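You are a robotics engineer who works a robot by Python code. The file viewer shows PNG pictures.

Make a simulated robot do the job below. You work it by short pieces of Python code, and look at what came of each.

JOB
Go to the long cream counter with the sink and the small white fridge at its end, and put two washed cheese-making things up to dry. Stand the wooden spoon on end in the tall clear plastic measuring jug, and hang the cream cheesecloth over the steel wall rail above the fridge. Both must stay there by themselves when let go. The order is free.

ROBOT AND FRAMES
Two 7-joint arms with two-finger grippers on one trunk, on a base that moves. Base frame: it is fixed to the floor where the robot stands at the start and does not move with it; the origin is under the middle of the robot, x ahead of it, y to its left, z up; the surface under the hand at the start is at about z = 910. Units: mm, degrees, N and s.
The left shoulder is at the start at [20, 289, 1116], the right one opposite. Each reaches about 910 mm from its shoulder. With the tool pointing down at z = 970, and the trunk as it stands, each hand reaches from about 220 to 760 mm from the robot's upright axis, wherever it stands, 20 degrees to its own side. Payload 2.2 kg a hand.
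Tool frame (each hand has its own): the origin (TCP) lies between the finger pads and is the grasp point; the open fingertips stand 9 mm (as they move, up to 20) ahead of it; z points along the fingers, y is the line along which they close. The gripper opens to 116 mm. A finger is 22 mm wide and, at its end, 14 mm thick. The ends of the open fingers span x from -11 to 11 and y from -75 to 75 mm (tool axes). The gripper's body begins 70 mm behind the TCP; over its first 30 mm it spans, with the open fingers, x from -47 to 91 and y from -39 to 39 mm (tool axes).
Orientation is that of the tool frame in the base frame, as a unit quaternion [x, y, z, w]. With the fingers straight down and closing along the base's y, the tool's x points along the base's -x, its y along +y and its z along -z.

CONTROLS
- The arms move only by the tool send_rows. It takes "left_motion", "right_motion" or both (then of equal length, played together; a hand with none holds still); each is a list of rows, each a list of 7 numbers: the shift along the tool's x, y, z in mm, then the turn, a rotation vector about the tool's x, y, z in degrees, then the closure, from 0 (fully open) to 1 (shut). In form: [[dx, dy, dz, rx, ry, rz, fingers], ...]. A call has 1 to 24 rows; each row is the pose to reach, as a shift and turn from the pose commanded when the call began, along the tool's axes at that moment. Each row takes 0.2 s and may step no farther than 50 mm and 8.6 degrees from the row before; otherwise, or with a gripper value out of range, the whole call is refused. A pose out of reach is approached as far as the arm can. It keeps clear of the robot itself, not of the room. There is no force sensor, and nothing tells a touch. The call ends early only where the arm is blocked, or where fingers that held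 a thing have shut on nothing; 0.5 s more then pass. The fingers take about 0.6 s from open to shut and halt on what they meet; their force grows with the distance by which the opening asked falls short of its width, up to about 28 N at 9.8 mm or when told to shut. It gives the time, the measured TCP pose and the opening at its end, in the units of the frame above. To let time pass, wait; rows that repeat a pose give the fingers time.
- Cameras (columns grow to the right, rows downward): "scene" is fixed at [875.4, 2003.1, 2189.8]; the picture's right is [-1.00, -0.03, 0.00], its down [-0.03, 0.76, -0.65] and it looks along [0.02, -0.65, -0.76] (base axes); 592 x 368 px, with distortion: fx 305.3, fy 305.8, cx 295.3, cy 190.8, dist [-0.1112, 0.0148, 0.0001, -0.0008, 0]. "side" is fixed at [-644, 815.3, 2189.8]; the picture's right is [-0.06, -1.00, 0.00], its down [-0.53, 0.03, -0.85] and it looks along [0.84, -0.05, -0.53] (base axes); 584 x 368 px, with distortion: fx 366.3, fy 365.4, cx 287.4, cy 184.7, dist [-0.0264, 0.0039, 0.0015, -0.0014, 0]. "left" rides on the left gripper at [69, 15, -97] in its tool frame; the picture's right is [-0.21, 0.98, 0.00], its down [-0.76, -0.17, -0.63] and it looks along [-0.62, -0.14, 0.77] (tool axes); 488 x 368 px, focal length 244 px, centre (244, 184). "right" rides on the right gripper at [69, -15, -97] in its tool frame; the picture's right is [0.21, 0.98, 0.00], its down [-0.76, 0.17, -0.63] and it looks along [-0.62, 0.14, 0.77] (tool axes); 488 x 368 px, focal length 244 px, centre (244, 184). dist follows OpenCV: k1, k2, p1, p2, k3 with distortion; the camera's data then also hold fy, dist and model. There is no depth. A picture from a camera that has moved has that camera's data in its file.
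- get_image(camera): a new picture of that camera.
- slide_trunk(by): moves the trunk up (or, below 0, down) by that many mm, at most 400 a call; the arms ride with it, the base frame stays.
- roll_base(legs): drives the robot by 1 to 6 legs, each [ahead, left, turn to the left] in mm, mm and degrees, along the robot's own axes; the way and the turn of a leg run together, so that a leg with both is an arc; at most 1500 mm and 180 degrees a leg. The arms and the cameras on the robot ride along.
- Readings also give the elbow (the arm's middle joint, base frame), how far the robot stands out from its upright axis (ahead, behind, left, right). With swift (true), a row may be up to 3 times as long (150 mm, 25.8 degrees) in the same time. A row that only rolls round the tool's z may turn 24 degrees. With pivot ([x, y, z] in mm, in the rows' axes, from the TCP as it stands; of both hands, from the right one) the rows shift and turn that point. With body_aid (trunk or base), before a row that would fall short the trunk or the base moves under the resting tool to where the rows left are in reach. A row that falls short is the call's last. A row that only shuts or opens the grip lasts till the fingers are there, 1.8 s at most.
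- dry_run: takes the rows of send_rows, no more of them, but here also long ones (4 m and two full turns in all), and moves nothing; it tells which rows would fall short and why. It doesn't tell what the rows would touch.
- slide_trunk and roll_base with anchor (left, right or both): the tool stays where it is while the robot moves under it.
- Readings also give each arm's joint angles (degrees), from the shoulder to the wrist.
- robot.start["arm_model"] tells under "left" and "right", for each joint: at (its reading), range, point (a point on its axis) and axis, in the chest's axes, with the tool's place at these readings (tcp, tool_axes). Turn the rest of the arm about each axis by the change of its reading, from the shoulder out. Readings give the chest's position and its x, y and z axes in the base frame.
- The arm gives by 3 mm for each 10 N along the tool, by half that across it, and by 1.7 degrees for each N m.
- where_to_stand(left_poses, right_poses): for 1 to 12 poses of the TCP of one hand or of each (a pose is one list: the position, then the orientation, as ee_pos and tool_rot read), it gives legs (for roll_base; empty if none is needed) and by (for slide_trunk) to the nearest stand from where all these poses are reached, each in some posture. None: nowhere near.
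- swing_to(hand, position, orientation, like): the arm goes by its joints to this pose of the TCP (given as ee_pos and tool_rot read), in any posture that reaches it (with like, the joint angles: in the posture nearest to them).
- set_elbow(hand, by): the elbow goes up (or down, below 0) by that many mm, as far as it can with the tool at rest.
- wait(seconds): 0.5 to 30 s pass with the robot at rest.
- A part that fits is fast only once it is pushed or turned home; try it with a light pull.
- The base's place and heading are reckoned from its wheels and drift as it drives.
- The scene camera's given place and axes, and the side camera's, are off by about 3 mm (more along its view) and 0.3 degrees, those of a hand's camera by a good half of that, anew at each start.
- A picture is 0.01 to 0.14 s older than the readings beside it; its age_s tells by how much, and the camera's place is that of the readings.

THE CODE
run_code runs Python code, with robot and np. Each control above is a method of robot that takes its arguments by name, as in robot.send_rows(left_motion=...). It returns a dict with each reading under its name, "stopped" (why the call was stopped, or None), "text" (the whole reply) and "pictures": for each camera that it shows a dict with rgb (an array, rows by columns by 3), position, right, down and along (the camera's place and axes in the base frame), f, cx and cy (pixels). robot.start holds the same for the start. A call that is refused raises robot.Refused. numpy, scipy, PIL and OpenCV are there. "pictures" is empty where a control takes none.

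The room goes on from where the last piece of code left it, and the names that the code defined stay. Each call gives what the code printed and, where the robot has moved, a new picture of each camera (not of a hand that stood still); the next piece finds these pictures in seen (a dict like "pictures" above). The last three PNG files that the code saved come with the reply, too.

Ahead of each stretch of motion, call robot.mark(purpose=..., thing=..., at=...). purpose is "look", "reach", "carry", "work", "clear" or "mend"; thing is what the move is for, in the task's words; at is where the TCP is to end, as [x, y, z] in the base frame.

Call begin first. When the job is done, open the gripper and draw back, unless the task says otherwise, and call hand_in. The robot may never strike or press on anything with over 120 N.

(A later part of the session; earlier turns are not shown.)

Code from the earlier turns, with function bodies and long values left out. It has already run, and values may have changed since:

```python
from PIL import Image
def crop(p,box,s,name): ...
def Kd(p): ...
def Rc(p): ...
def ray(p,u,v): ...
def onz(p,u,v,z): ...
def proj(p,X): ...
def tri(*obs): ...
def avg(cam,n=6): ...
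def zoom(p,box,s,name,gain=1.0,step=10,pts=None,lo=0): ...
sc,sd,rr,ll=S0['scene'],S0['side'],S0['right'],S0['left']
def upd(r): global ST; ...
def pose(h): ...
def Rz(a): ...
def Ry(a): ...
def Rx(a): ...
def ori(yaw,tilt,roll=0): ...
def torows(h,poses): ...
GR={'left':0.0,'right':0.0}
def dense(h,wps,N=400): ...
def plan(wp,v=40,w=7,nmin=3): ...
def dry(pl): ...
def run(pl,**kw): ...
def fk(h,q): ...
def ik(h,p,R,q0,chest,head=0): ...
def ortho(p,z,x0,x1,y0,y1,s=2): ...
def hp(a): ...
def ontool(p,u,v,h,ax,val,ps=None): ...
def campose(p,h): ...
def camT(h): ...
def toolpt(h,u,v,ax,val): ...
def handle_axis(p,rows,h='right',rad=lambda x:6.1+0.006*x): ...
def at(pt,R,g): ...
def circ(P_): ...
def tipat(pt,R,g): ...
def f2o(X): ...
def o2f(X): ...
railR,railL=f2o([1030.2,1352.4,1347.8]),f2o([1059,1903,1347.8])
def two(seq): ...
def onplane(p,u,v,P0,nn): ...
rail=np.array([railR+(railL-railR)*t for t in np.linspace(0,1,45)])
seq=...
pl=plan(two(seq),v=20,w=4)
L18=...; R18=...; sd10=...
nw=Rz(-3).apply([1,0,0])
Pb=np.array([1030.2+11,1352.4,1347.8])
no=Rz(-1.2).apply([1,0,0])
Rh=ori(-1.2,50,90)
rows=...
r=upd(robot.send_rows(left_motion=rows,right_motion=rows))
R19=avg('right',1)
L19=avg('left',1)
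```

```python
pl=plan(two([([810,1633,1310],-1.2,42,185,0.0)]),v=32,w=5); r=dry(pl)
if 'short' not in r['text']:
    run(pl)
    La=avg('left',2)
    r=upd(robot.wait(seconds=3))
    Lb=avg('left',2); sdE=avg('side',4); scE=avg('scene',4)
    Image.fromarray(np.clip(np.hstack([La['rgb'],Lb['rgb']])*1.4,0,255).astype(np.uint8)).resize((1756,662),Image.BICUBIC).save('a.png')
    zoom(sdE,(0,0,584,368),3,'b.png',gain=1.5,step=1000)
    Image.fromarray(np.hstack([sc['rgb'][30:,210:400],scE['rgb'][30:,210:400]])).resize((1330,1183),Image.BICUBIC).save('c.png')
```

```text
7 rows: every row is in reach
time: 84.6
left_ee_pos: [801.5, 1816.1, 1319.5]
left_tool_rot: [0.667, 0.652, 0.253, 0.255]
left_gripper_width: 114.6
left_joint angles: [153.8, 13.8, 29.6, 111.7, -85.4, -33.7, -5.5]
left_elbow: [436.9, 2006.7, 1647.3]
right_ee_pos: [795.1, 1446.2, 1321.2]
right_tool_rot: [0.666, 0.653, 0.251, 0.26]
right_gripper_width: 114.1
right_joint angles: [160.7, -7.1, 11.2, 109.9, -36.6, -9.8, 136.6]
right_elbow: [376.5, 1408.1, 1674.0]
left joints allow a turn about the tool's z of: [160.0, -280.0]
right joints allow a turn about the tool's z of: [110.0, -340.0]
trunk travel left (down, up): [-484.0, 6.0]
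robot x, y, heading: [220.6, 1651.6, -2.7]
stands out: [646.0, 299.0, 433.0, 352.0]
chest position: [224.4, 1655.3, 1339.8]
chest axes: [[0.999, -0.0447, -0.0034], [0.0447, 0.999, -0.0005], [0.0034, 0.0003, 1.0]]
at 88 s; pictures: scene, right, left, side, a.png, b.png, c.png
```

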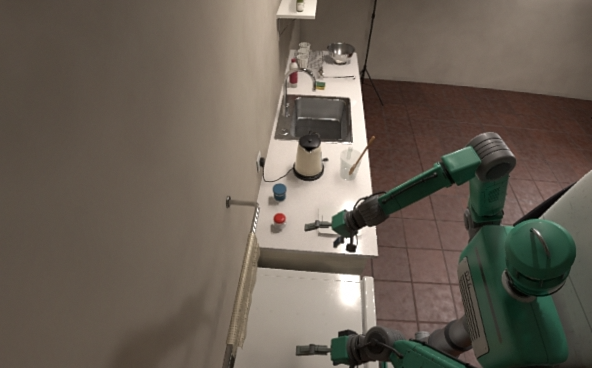

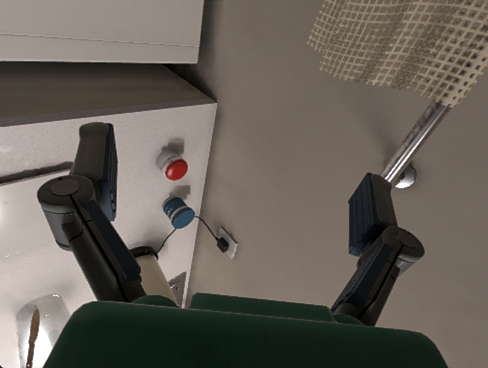

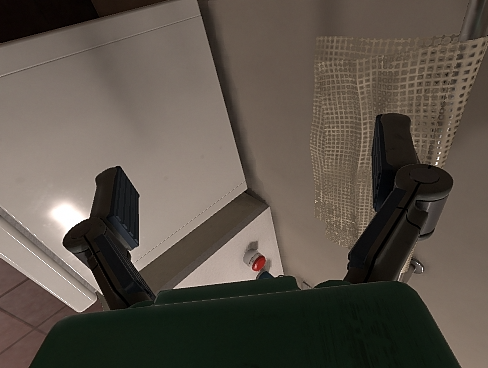

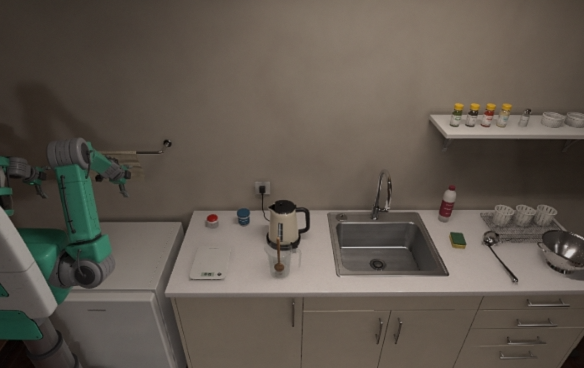

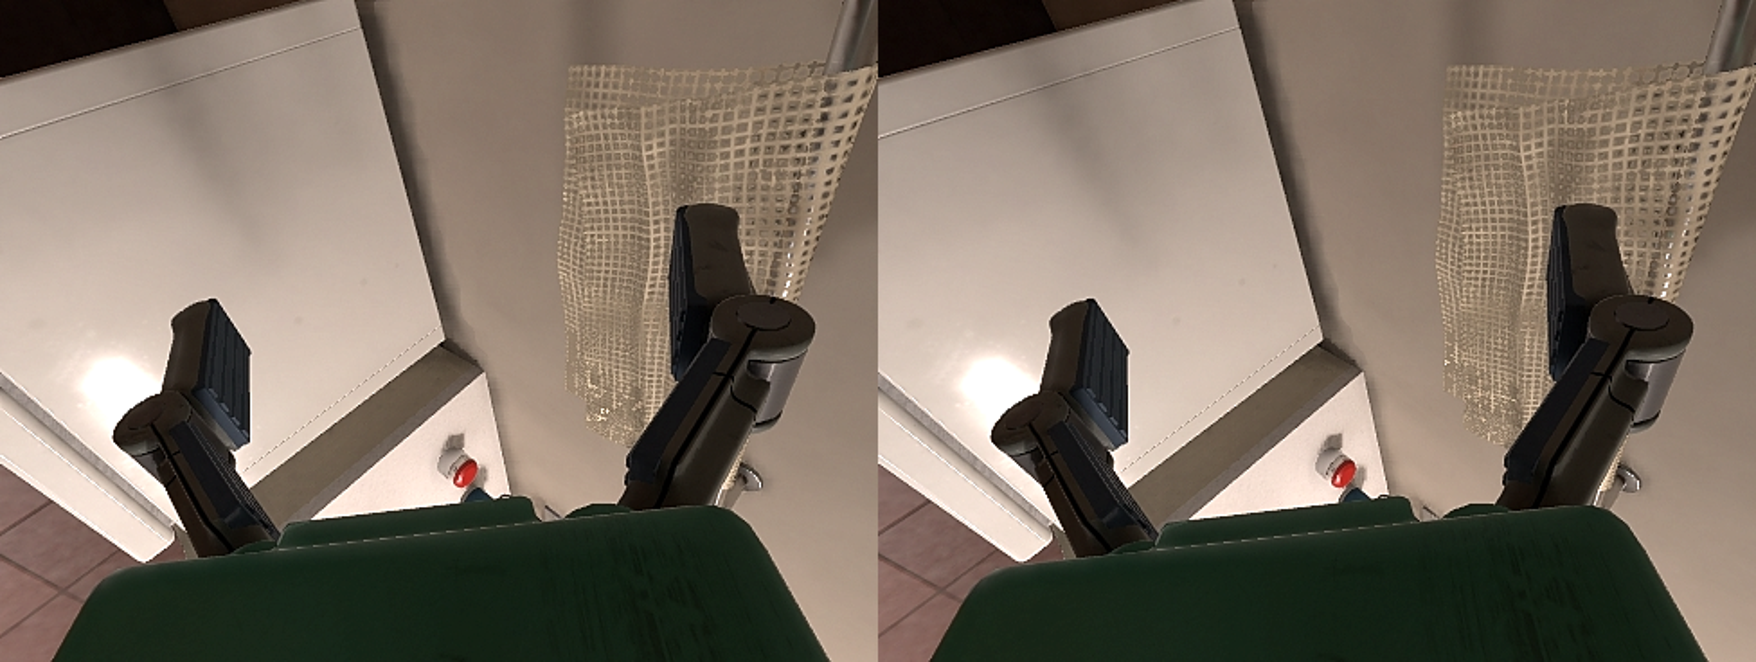

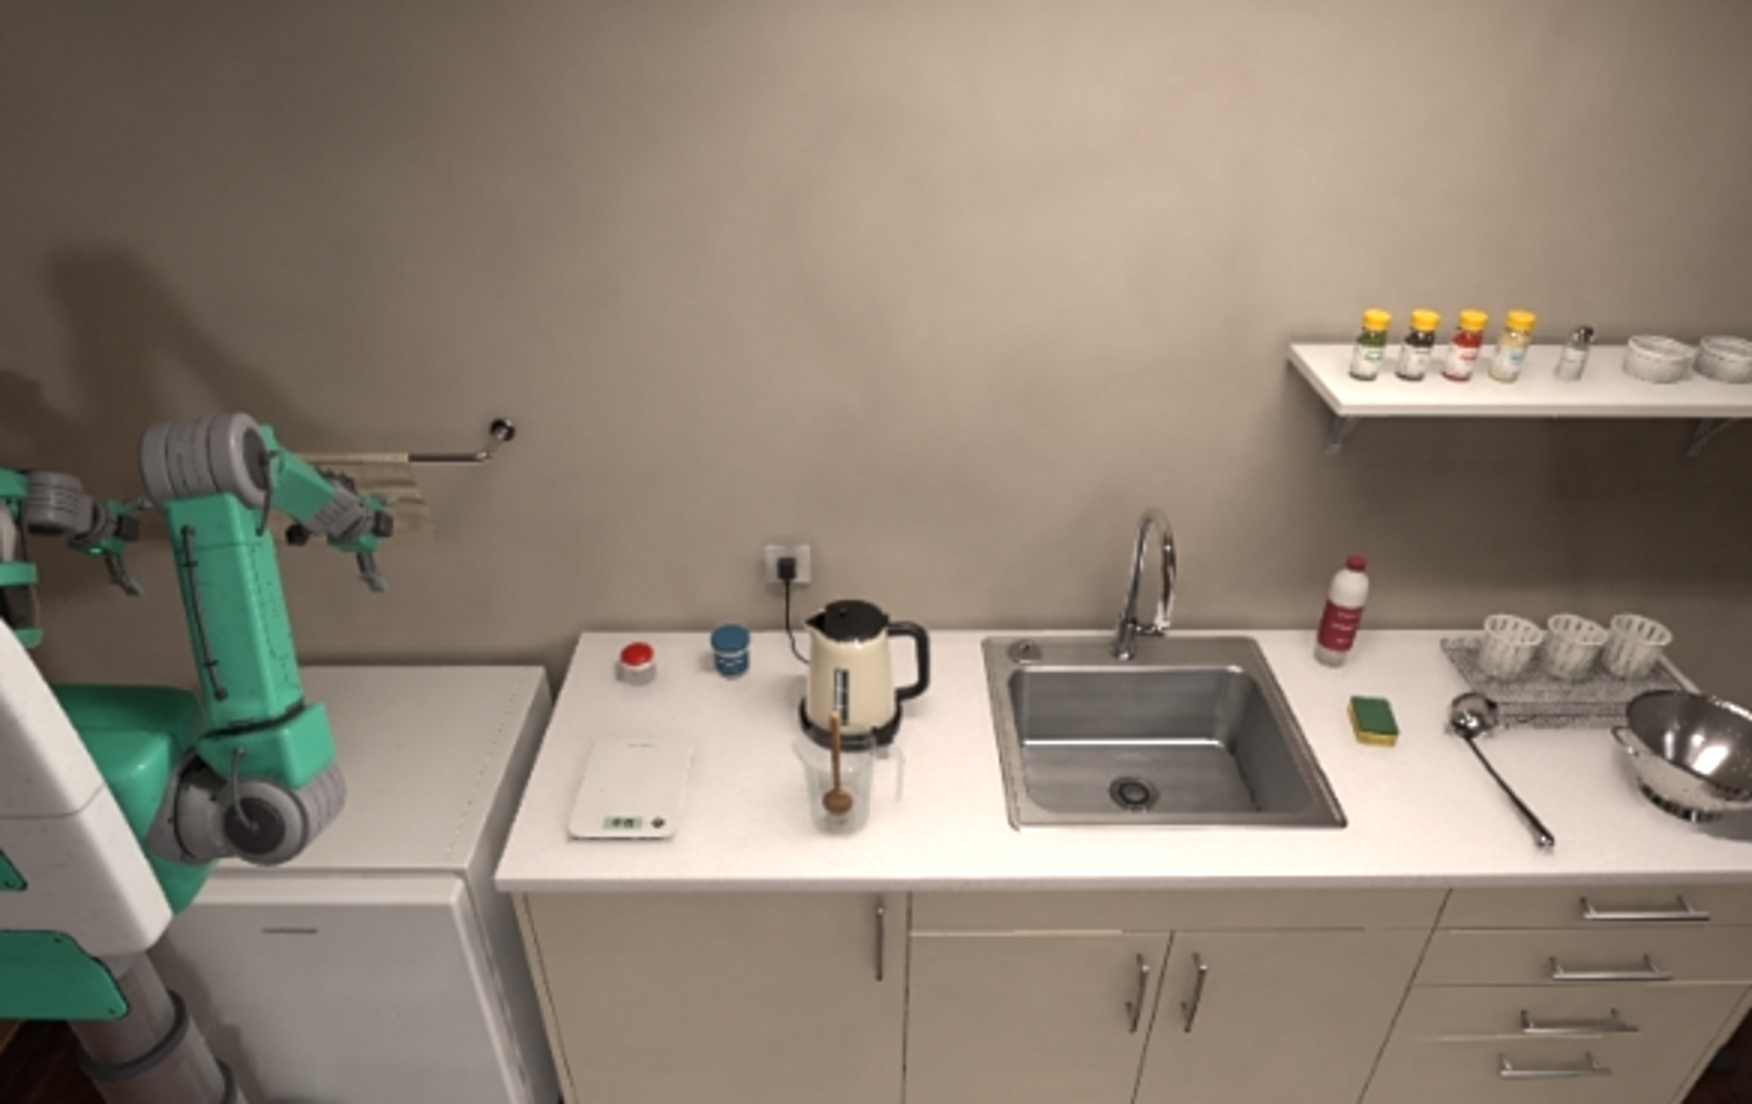

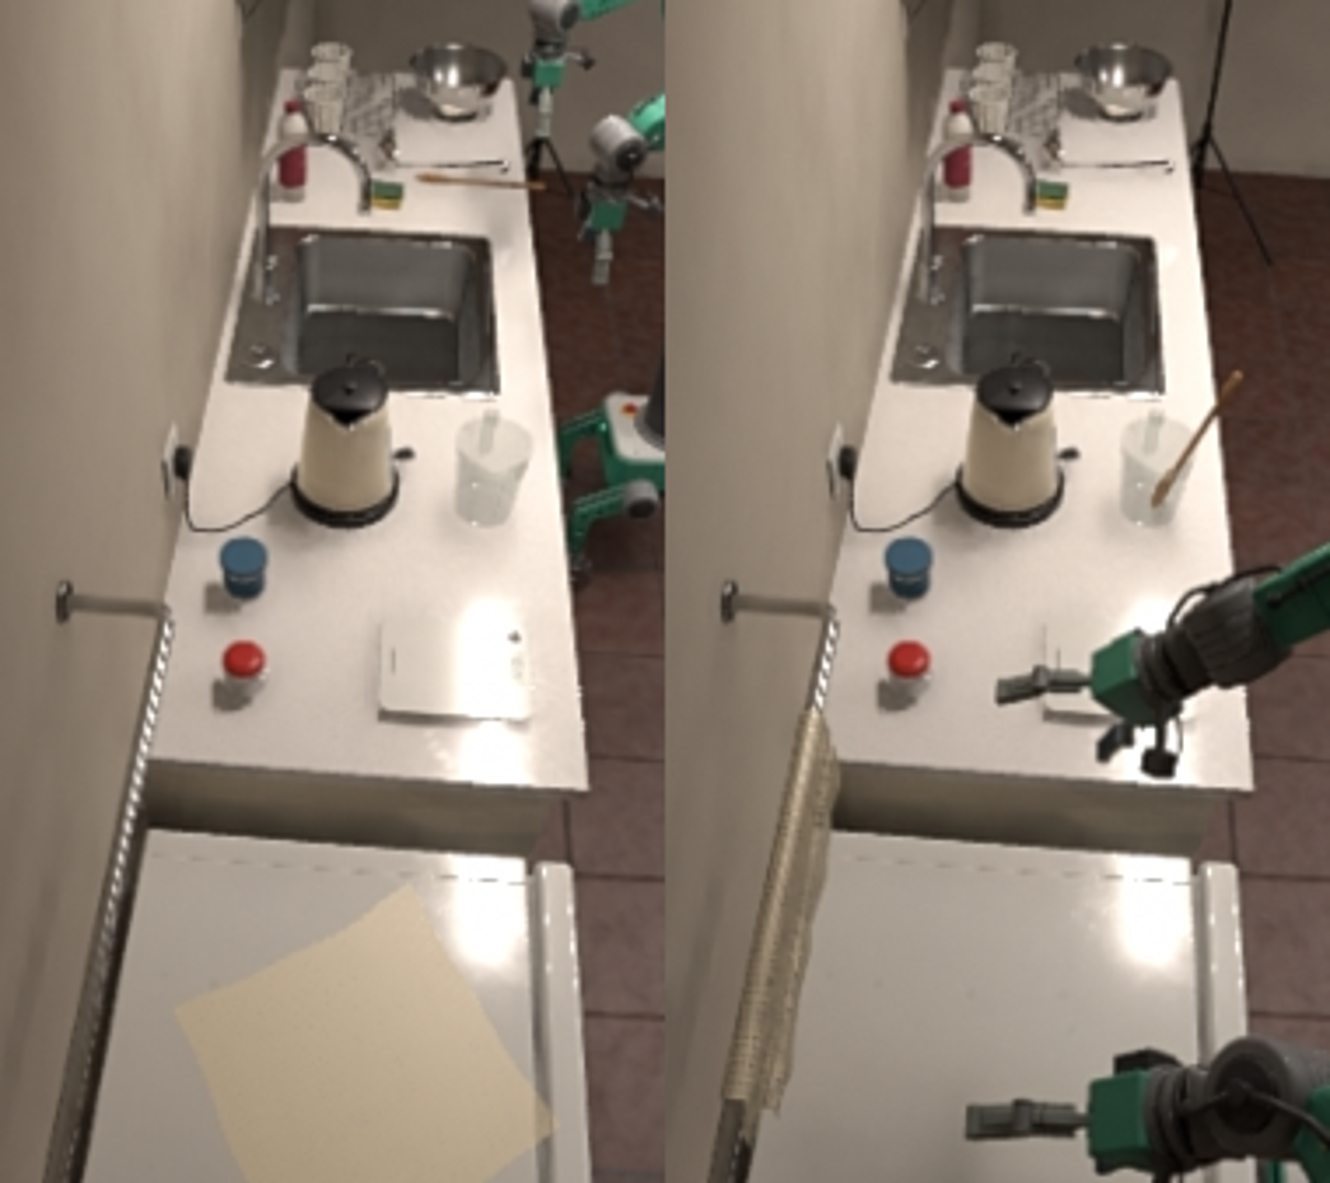

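Request:
hand_in()

```text
Handed in.
```

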